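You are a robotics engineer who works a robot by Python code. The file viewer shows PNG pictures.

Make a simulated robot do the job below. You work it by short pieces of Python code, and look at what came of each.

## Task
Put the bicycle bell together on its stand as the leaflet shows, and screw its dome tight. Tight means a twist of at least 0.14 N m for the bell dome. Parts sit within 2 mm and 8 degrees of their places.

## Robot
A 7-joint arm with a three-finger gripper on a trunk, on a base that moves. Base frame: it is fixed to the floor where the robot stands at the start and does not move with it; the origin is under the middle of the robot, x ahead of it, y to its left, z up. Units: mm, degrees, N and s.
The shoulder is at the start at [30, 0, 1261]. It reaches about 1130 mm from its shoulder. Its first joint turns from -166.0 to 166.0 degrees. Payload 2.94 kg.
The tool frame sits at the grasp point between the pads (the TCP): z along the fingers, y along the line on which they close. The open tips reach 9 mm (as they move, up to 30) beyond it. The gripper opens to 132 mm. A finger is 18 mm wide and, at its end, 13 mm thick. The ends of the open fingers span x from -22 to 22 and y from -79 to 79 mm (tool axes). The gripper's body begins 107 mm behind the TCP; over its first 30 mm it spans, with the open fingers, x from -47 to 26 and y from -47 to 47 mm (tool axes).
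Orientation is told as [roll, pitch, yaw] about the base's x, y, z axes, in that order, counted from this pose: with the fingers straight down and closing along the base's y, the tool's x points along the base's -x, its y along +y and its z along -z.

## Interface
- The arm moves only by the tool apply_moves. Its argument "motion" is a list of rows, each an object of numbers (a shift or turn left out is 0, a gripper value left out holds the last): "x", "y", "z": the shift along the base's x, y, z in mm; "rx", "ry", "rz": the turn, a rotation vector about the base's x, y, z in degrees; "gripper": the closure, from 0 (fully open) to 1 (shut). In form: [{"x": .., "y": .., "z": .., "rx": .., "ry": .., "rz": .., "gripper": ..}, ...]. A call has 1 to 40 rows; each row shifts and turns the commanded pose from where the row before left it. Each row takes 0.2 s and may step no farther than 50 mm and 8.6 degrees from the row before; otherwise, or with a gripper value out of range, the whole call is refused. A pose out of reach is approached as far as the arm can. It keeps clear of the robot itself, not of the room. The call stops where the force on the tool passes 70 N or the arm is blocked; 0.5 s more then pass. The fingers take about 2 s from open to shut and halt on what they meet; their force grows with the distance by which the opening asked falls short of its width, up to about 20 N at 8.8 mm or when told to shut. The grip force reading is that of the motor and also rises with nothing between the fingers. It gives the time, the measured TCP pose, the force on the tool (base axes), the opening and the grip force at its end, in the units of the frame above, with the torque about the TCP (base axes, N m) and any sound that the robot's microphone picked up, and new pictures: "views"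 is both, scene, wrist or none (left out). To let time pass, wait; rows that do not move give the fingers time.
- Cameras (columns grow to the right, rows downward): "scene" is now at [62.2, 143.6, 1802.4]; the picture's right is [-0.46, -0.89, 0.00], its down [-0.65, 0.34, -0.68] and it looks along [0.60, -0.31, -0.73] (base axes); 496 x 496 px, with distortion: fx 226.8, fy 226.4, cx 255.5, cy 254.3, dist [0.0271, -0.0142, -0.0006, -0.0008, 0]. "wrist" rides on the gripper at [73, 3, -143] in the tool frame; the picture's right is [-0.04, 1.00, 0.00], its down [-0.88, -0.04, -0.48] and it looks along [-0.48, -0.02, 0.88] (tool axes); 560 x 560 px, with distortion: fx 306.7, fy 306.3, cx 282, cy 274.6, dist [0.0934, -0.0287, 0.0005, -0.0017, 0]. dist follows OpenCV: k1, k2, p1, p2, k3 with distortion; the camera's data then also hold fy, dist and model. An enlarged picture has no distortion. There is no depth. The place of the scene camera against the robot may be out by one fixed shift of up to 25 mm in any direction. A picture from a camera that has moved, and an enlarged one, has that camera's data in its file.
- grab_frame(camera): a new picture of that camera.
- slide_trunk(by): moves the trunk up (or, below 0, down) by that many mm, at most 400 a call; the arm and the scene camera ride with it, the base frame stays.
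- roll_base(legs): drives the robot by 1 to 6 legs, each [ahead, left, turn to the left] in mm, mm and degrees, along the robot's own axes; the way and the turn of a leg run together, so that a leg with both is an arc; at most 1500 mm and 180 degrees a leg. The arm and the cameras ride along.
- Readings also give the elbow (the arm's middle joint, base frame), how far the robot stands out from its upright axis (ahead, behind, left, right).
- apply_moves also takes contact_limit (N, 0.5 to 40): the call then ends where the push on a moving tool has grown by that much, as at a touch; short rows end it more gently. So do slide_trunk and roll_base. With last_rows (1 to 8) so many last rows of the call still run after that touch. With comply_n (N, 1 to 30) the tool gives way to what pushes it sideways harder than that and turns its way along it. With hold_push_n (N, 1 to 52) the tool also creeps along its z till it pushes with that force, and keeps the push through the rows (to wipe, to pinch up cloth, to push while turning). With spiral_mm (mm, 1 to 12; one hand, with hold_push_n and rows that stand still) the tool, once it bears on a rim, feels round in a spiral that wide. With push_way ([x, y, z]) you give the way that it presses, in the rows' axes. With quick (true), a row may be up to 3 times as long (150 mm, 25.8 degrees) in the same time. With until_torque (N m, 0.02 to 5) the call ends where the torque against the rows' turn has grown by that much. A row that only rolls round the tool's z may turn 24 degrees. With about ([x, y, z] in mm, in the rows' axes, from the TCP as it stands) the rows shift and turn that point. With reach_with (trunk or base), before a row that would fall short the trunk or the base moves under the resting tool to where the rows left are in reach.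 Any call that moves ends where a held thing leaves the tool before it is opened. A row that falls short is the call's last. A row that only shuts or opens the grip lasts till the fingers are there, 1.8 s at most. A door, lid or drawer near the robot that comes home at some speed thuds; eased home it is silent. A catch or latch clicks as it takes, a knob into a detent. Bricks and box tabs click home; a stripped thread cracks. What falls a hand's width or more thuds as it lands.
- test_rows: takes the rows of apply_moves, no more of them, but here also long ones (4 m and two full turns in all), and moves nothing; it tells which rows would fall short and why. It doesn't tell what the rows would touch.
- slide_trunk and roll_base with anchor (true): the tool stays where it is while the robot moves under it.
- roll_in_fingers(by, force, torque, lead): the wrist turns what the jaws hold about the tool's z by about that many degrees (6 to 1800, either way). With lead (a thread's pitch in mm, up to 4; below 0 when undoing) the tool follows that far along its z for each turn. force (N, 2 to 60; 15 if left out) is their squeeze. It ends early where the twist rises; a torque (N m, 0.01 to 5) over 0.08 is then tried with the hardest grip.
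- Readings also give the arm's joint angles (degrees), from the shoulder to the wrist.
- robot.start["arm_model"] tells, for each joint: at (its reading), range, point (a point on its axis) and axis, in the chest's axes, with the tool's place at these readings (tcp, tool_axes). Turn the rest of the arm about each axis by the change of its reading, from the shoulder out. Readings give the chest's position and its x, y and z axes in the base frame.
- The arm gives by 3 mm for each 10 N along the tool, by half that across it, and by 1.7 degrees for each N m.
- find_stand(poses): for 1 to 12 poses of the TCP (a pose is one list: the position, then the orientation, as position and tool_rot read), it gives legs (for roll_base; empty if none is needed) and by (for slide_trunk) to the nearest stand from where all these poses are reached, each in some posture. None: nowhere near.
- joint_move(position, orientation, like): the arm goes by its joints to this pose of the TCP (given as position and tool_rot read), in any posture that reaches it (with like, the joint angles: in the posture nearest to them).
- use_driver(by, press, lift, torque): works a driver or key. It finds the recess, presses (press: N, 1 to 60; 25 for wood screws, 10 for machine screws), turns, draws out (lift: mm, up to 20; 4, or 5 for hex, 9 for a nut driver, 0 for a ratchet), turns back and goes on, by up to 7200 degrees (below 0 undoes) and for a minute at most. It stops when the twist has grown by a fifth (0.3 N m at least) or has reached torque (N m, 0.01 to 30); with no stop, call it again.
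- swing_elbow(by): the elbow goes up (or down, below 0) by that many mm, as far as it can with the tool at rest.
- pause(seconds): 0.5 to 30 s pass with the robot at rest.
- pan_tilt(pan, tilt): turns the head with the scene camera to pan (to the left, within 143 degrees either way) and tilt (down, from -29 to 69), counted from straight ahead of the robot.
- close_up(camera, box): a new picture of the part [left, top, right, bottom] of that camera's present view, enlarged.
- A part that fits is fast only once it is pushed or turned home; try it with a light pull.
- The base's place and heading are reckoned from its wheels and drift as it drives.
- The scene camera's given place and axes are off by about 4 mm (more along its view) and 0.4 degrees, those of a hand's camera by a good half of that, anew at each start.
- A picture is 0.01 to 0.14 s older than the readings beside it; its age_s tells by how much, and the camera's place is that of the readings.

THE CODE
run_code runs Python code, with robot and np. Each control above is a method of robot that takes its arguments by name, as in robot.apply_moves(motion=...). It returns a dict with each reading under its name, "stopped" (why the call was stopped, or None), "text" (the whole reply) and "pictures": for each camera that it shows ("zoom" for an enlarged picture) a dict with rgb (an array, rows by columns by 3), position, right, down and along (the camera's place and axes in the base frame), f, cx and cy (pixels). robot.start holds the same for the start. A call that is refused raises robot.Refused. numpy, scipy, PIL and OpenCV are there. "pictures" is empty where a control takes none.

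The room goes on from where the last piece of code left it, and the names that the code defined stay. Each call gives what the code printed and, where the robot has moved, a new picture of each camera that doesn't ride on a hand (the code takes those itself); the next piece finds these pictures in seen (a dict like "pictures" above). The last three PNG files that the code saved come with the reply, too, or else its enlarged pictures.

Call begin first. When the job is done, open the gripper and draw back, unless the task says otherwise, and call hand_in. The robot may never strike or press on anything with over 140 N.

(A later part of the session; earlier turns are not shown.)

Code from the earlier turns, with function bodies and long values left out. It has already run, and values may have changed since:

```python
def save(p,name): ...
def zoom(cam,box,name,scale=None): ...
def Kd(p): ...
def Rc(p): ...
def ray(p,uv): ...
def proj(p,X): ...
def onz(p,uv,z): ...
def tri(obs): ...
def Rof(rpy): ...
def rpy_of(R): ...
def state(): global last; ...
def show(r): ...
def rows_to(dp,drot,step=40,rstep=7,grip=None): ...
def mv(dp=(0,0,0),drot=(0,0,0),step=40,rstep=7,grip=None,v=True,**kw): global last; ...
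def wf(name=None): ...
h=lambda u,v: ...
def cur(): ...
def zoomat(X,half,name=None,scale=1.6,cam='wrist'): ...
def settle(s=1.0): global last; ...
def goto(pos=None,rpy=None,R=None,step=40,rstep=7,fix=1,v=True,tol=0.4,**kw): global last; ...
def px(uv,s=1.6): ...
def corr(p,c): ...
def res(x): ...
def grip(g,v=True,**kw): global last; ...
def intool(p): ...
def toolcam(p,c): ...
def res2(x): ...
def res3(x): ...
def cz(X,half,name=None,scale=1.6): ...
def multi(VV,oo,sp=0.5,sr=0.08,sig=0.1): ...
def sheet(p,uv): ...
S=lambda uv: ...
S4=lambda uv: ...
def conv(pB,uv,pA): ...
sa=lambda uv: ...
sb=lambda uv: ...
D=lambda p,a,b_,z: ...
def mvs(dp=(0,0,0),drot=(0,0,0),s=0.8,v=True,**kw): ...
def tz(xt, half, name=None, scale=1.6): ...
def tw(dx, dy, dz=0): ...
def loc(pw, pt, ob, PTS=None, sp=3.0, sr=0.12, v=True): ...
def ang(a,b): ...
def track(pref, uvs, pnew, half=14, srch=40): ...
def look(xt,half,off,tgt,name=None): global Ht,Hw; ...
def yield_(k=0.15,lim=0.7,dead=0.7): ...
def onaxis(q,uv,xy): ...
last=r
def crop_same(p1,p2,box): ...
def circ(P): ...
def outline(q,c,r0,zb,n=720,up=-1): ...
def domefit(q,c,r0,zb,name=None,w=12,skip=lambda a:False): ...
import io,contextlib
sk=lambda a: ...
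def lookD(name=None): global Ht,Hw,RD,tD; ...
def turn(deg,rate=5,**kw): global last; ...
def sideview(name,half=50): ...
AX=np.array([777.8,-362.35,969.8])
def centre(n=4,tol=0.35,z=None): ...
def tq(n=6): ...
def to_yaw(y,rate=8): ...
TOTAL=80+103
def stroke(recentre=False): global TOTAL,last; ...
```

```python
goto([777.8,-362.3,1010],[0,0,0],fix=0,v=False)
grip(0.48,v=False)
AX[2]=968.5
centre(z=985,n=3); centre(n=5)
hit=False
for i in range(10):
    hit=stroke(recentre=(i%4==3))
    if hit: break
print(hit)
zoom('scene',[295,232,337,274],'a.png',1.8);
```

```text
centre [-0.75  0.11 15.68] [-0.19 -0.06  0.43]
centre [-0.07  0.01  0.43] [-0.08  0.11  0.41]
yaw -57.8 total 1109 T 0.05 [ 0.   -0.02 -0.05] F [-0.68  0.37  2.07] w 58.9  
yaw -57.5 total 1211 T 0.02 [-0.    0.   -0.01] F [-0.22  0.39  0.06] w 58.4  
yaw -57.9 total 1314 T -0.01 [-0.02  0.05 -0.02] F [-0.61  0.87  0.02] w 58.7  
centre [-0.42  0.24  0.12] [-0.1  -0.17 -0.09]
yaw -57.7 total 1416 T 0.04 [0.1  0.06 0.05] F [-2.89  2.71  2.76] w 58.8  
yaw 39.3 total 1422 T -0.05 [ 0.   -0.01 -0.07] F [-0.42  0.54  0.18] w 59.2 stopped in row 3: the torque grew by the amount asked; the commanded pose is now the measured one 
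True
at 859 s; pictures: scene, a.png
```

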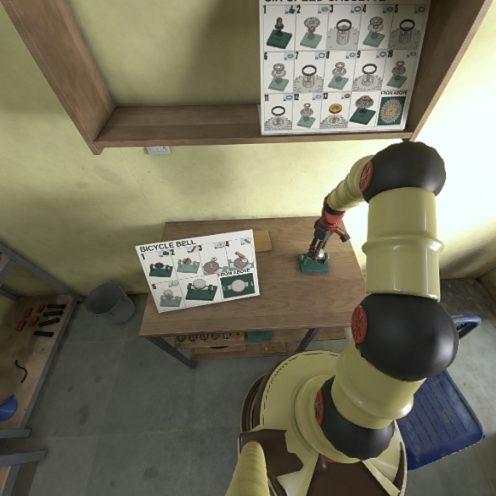

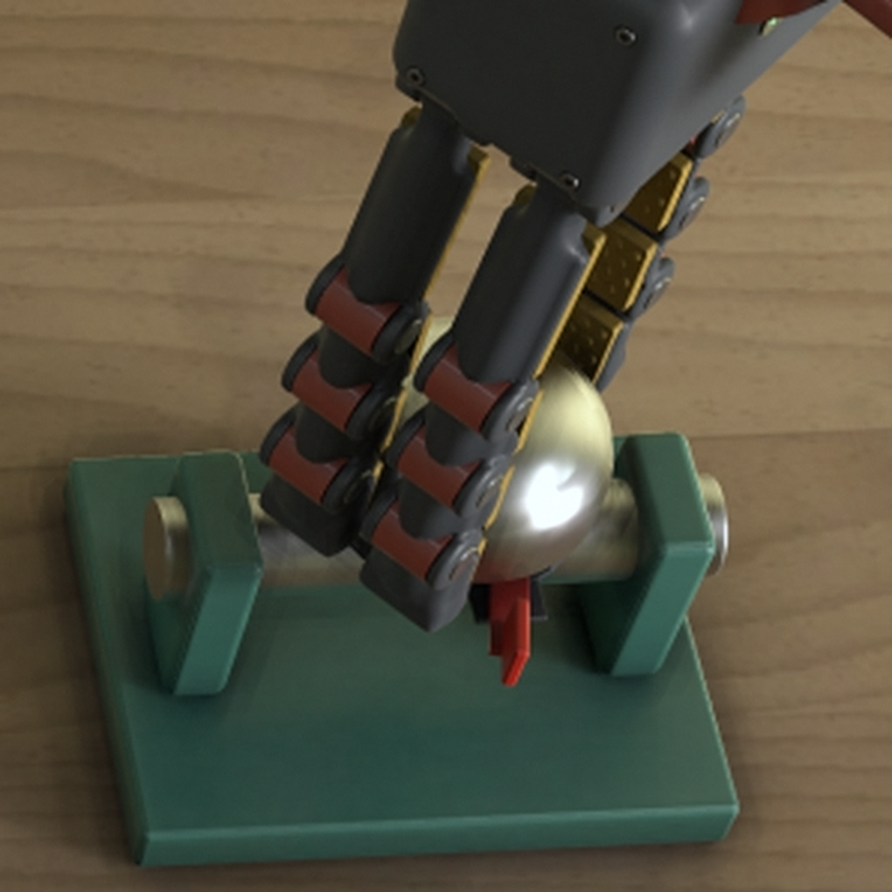

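```python
def creep(n,step=1.0,lim=0.09,nq=3):
    global TOTAL,last
    for i in range(n):
        if last['tool_rot'][2]-step<-58.5: print('yaw limit'); return None
        r=robot.apply_moves(motion=[{'rz':-step/2}]*2); last=r
        T,F=tq(nq); TOTAL+=step
        print(last['tool_rot'],'T',T,'F',F,'w',last['grip_width'],[l for l in r['text'].split('\n') if 'sound' in l] or '')
        if T[2]>lim: return True
    return False
creep(8)
```

```text
[0.4, 0.1, 38.5] T [ 0.   -0.    0.12] F [-0.81  0.51  2.06] w 59.2
at 861 s; pictures: scene
```

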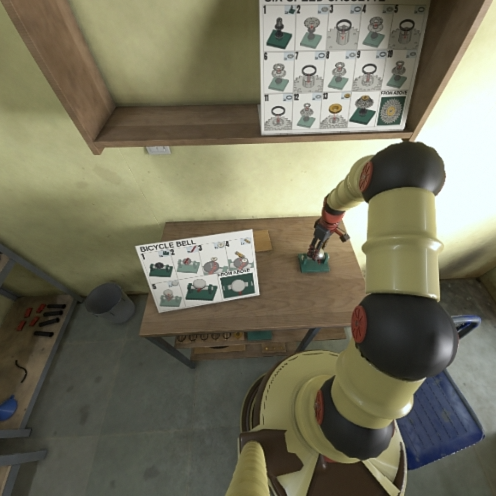

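```python
print(tq(8))
Hw,Ht=tz([10,0,40],110,'a.png')
creep(10,step=0.5,lim=0.175,nq=6)
Hw2,Ht2=tz([10,0,40],110,'b.png')
```

```text
(array([0.03, 0.03, 0.1 ]), array([-0.42,  0.39,  2.12]))
[0.3, 0.1, 38.0] T [-0.03 -0.02  0.11] F [-0.22  0.52  0.01] w 59.2 
[0.6, 0.1, 37.7] T [ 0.   -0.01  0.11] F [-0.51  0.53 -0.06] w 59.2 
[0.6, 0.1, 37.1] T [ 0.03 -0.    0.11] F [-0.5   0.48  0.06] w 59.2 
[0.6, -0.1, 36.5] T [-0.04 -0.02  0.09] F [-0.67  0.4   1.91] w 59.2 
[0.5, 0.0, 36.2] T [-0.01 -0.02  0.11] F [-0.5   0.63  0.03] w 59.2 
[0.5, 0.0, 35.7] T [-0.01 -0.02  0.12] F [-0.65  0.55 -0.07] w 59.2 
[0.5, -0.1, 35.1] T [-0.01 -0.08  0.13] F [2.49 0.88 0.06] w 59.2 
[0.5, -0.1, 34.8] T [ 0.02 -0.07  0.12] F [ 2.87  0.55 -0.07] w 59.2 
[0.4, -0.3, 34.3] T [-0.01 -0.07  0.13] F [3.08 0.67 0.02] w 59.2 
[0.3, 0.0, 33.5] T [-0.1  -0.14  0.03] F [3.41 0.69 0.03] w 59.2
at 902 s; pictures: scene, a.png, b.png
```

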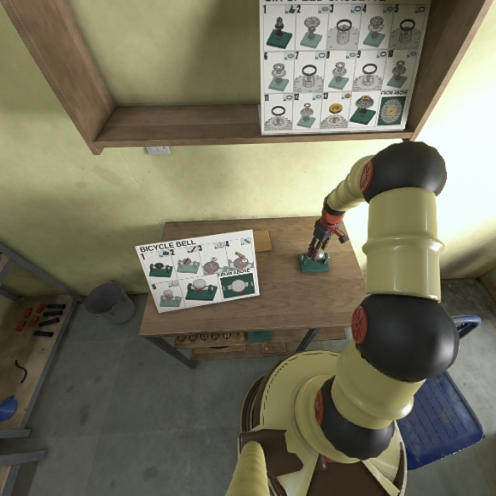

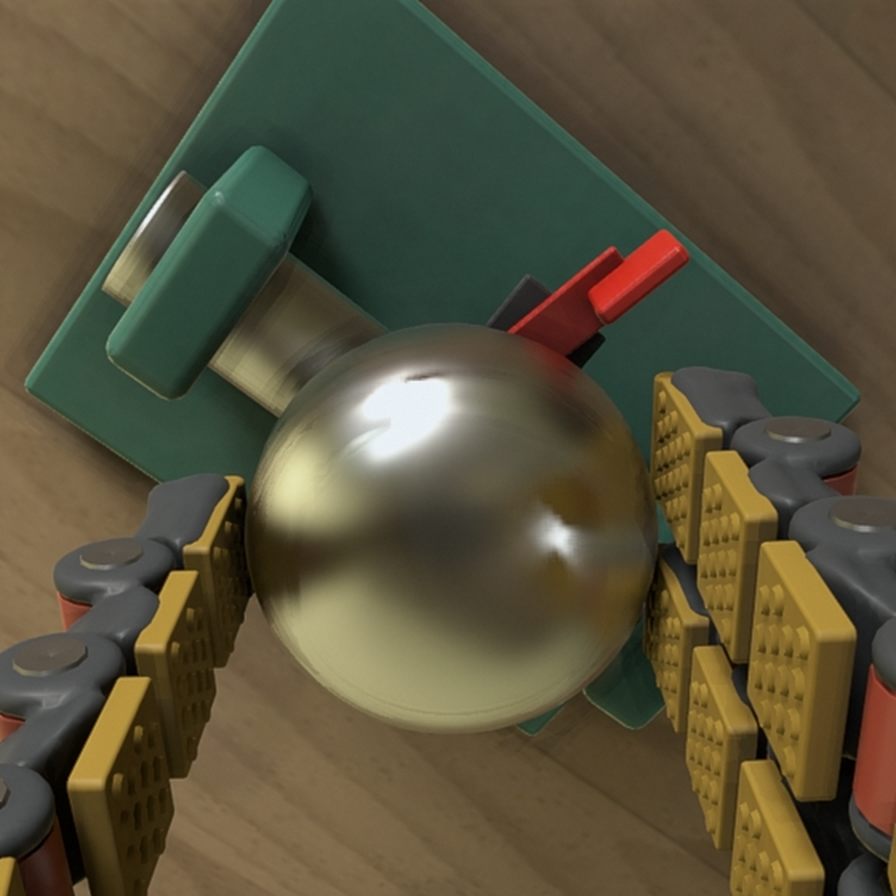

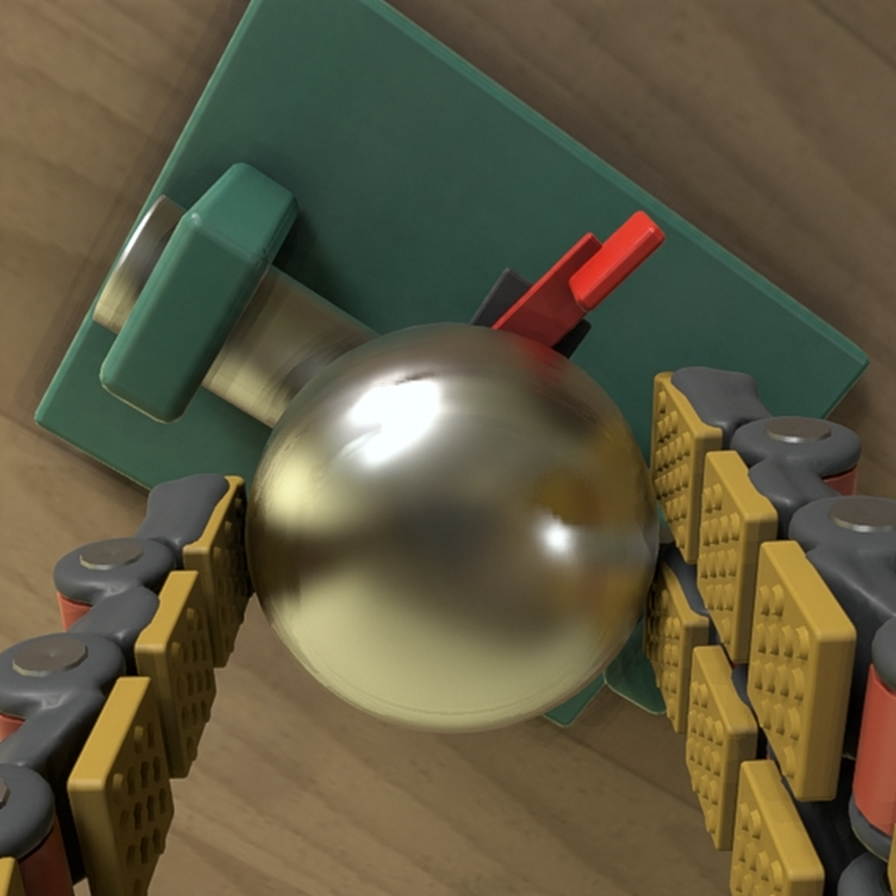

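```python
creep(14,step=1.0,lim=0.185,nq=6)
print(tq(10))
Hw2,Ht2=tz([10,0,40],110,'b.png')
```

```text
[0.2, 0.1, 32.6] T [-0.01 -0.01  0.14] F [-0.32  0.35  0.09] w 59.2 
[0.2, 0.1, 31.8] T [-0.    0.01  0.14] F [-0.56  0.62 -0.08] w 59.2 
[0.2, 0.1, 30.6] T [-0.    0.02  0.16] F [-0.69  0.35  2.02] w 59.2 
[0.2, 0.3, 29.8] T [-0.01  0.01  0.18] F [-0.6   0.39  1.95] w 59.2 
[0.4, 0.2, 28.4] T [-0.02  0.02  0.08] F [-0.67  0.09  2.01] w 59.2 
[0.2, 0.3, 27.6] T [-0.01  0.01  0.18] F [-0.74  0.27  2.11] w 59.2 
[0.2, 0.2, 26.5] T [-0.03  0.01  0.17] F [-1.01  0.03  1.96] w 59.2 
[0.1, 0.3, 25.8] T [-0.03  0.01  0.19] F [-0.72  0.33  0.21] w 59.2 
(array([-0.02,  0.01,  0.14]), array([-0.84,  0.51, -0.1 ]))
at 936 s; pictures: scene, b.png
```

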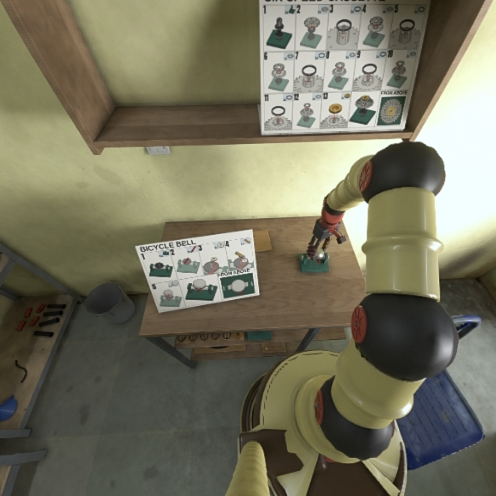

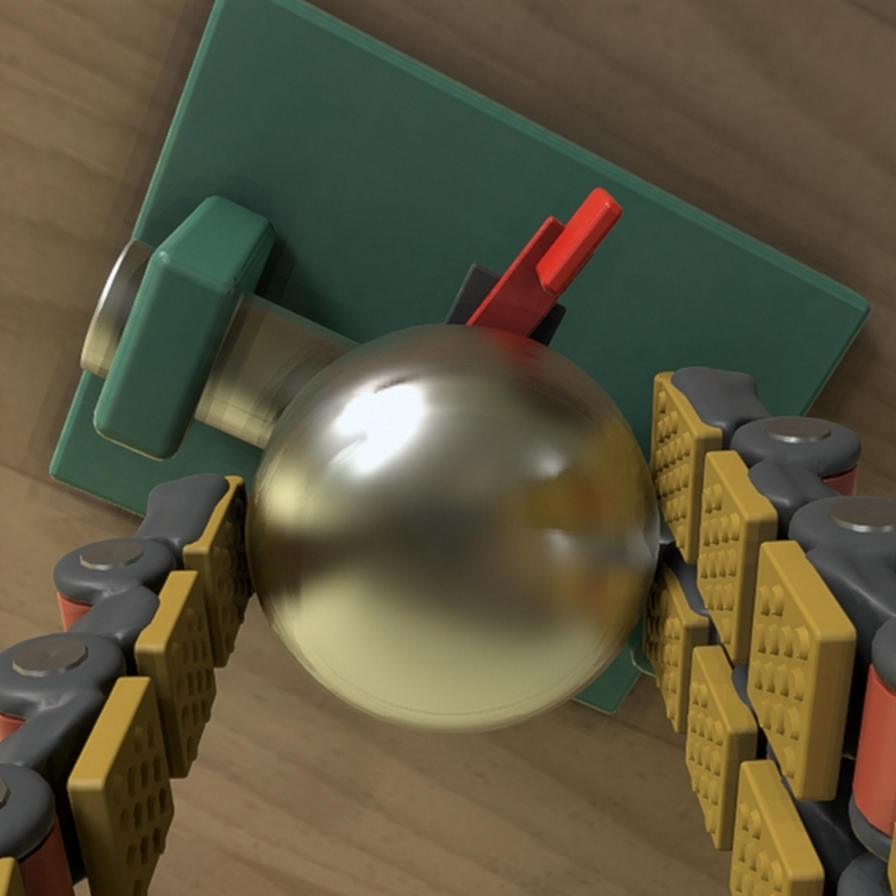

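```python
creep(3,step=1.0,lim=0.215,nq=5)
grip(0.45)
print(tq(4))
mvs((0,0,42),step=8)
goto([777.8,-362.3,1008],[0,0,0],fix=0,v=False)
grip(0.3)
e=lookD('a.png')
FW,FT=tz([20,0,65],72,'b.png')
SD3=sideview('c.png',62)
```

```text
[0.3, 0.2, 24.7] T [-0.01  0.03  0.13] F [-0.51  0.6   0.13] w 59.2 
[0.4, 0.3, 24.0] T [-0.    0.01  0.22] F [-1.03  0.49  0.04] w 59.2 
g 0.45 width 73.3 force 0.0 [778.4, -362.4, 968.0] [0.05, -0.13, -0.13]
(array([ 0.01, -0.  ,  0.  ]), array([ 0.04,  0.05, -0.01]))
pos [777.9, -361.4, 1010.8] [0.3, 0.2, 23.2] F [0.3, -0.05, -0.03] T [0.0, -0.01, 0.04] w 73.3 0.1  
g 0.3 width 92.1 force 0.0 [777.8, -363.7, 1008.0] [-0.15, -0.2, 0.05]
   err [ 0.19  0.04 37.43] rim z 974.65 tcp [ 777.53 -362.3  1008.65] ['C1', 'C2', 'T1', 'T2', 'U1', 'U2'] 0.8
{'stopped': None, 't': 965.9, 'position': [777.5, -444.7, 921.9], 'tool_rot': [0.0, -50.1, 90.1], 'wrist_force': [0.3, -0.2, -0.4], 'ft_torque': [-0.01, -0.02, 0.01], 'grip_width': 132.2, 'finger_force': 0.0}
[36.9, 54.4, 26.9, 57.5, 38.4, 79.5, -147.9]
[18.6, 21.4, 33.4, 82.3, 0.4, 42.6, -108.9]
at 971 s; pictures: scene, a.png, b.png, c.png
```

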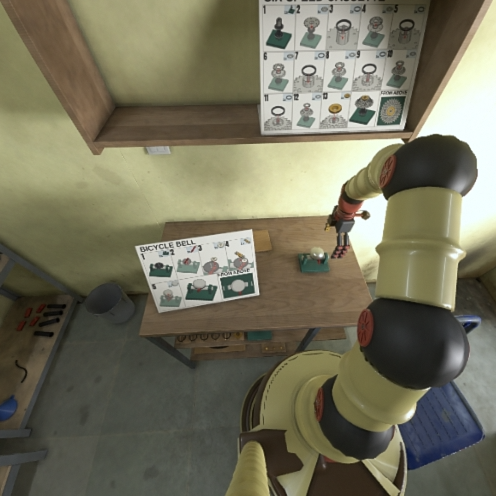

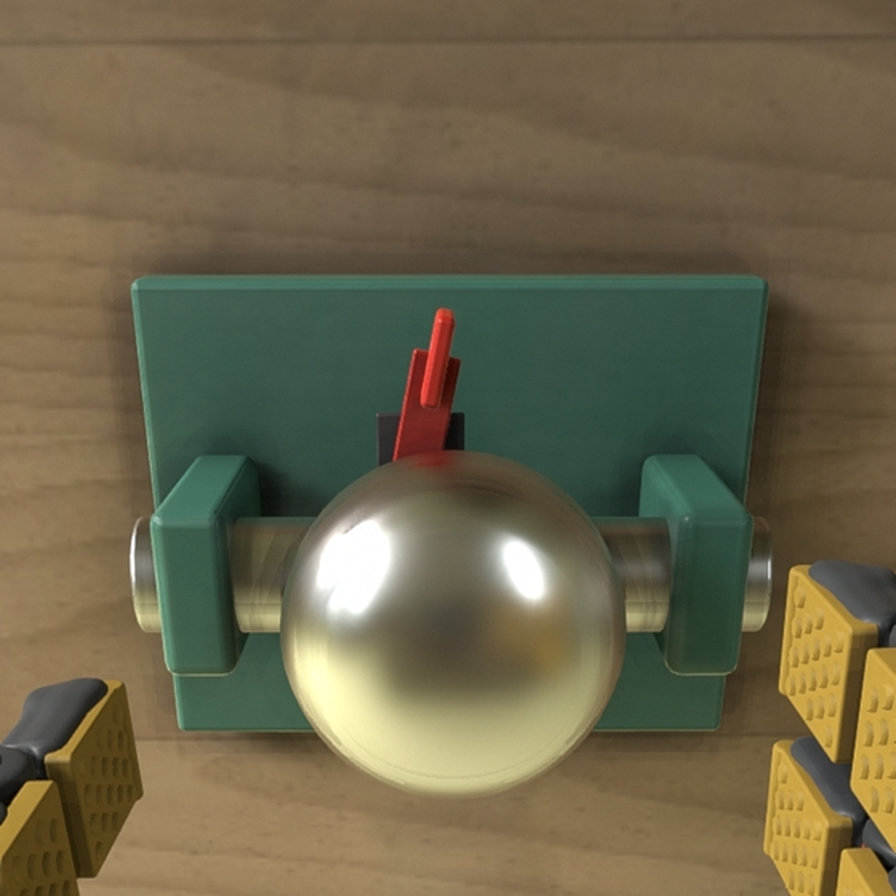

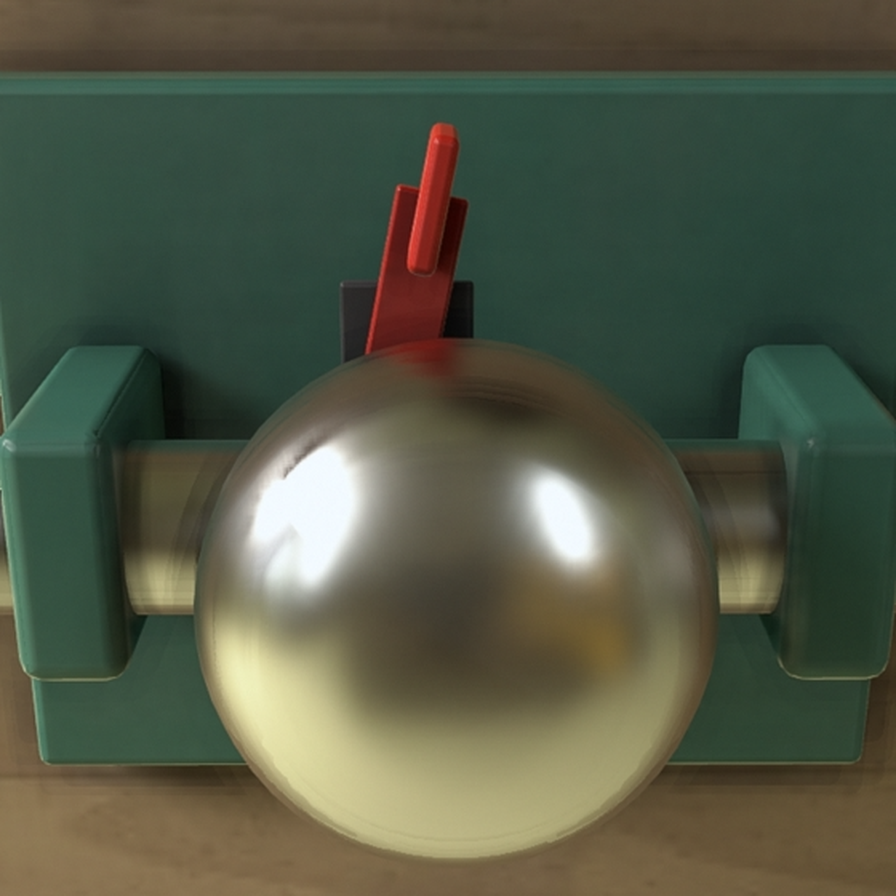

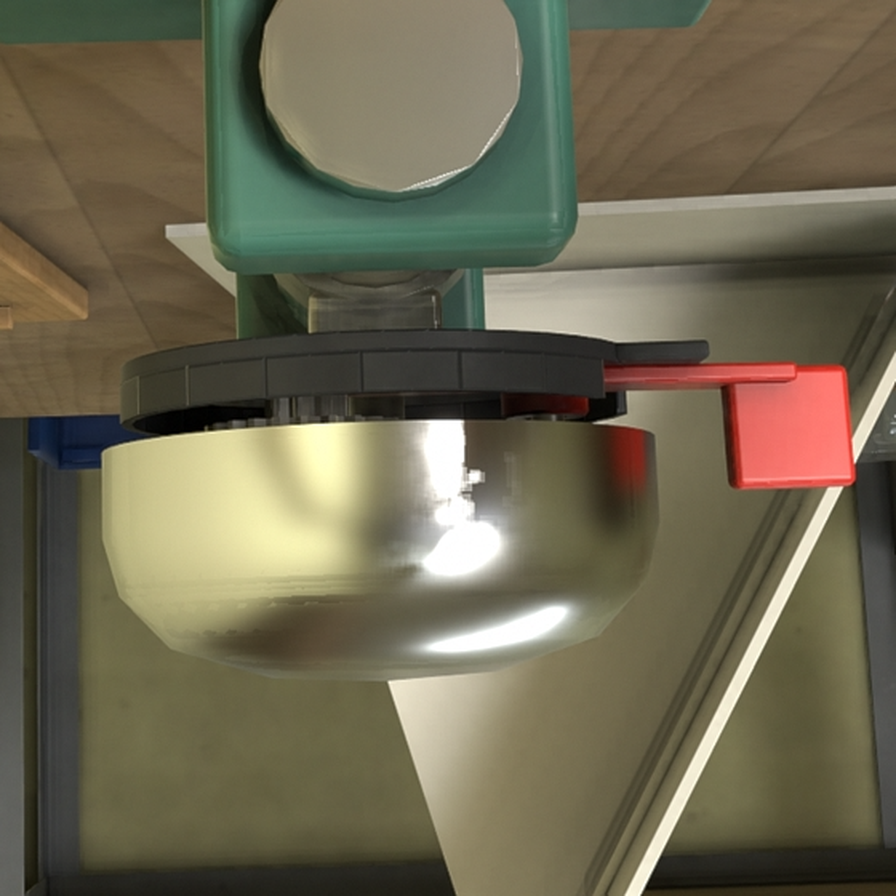

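```python
t,R,q=loc(FW,FT,dict(T1=(341,283),T2=(473,281)),sp=1.0)
a1=onz(q,px((366,352)),929.7);a2=onz(q,px((397,186)),929.7);print('lever',ang(a2,a1),a2)
goto([700,-430,1100],[0,0,30],fix=0,v=False)
goto([560,-430,1180],[0,0,0],fix=0)
print(last['text'])
zoom('scene',[182,272,224,314],'a.png',1.8)
zoom('scene',[294,238,336,280],'b.png',1.8)
zoom('scene',[120,190,390,350],'c.png',1.8);
```

```text
res [-0.04 -0.01  0.04  0.01] tcp [ 777.69 -362.57 1007.66] read [ 777.8 -363.7 1008. ] rpy [ 0.13 -0.01 -0.16]
lever -14.295449109148887 [ 732.88 -367.09  929.7 ]
{'stopped': None, 't': 977.8, 'position': [560.6, -429.9, 1180.5], 'tool_rot': [0.0, 0.1, 0.0], 'wrist_force': [-0.1, 0.1, 1.3], 'ft_torque': [-0.02, -0.05, -0.02], 'grip_width': 132.2, 'finger_force': 0.0}
t: 977.8
position: [560.6, -429.9, 1180.5]
tool_rot: [0.0, 0.1, 0.0]
wrist_force: [-0.1, 0.1, 1.3]
mean force: [0.16, -0.02, -0.04]
ft_torque: [-0.02, -0.05, -0.02]
grip_width: 132.2
finger_force: 0.0
joint angles: [30.7, -12.3, 31.4, 109.7, 0.0, 51.0, -30.7]
elbow: [259.3, -251.9, 1677.5]
trunk travel left (down, up): [-324.0, 216.0]
robot x, y, heading: [168.0, -214.8, -0.2]
stands out: [453.0, 287.0, 272.0, 299.0]
chest position: [177.1, -217.7, 1259.5]
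chest axes: [[1.0, -0.0014, -0.0026], [0.0014, 1.0, 0.0002], [0.0026, -0.0003, 1.0]]
head pan, tilt: [-4.9, 55.0]
at 978 s; pictures: scene, a.png, b.png, c.png
```

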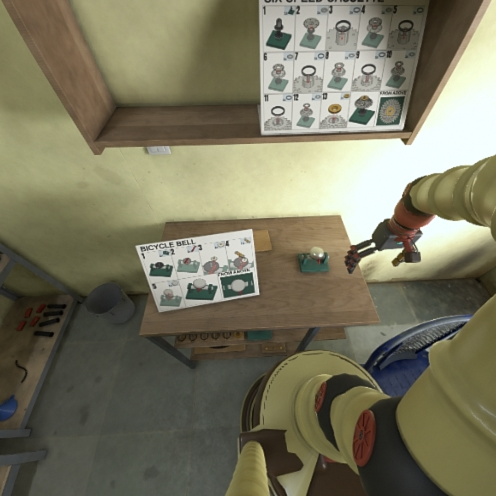

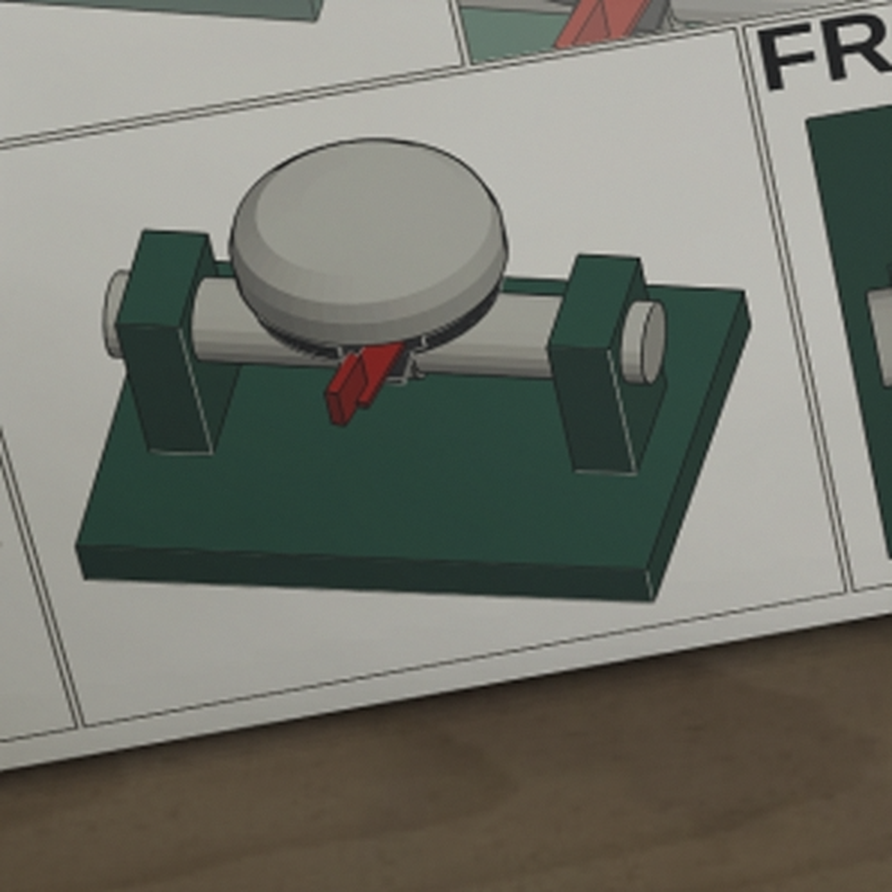

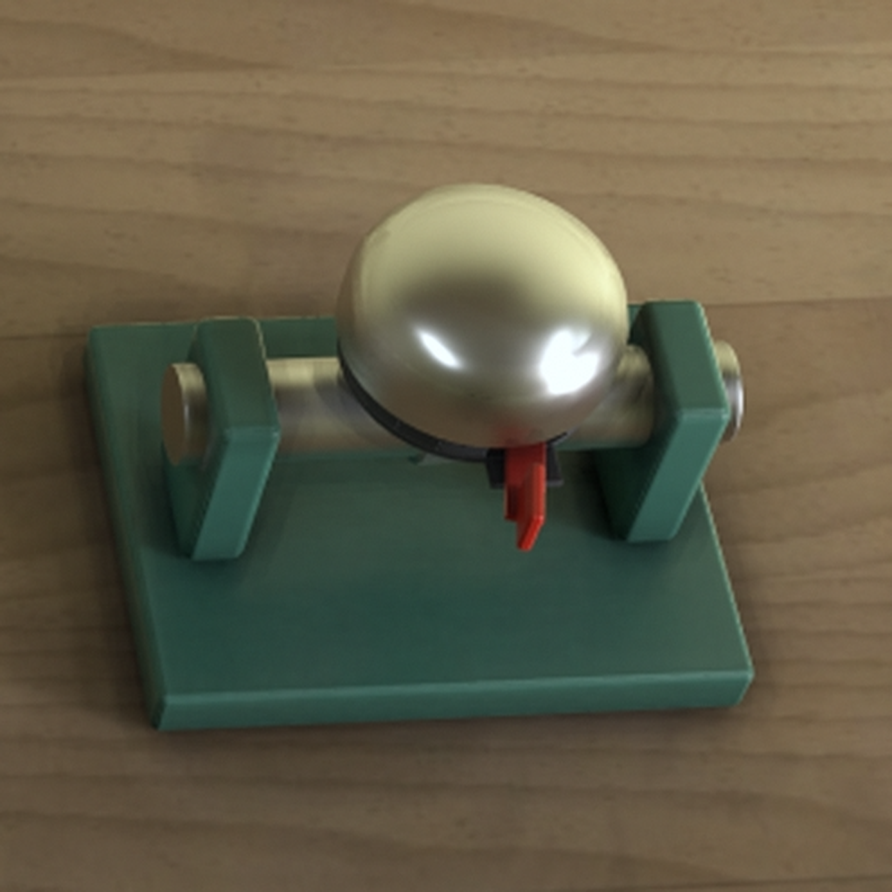

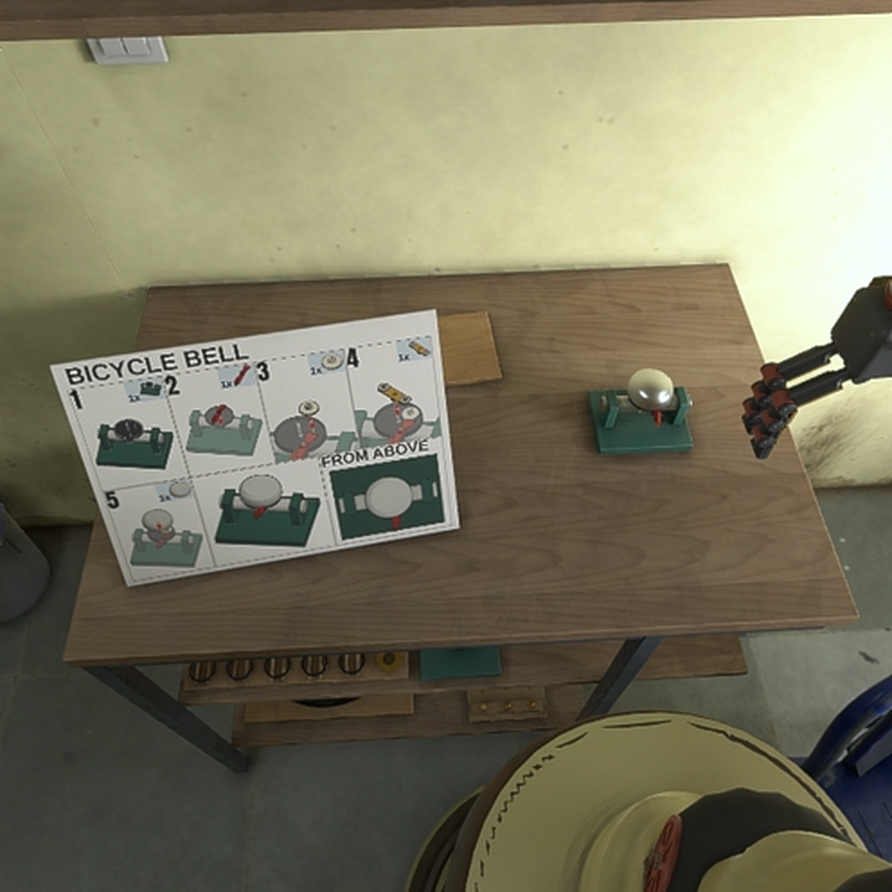

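Request:
hand_in()

```text
Handed in.
```

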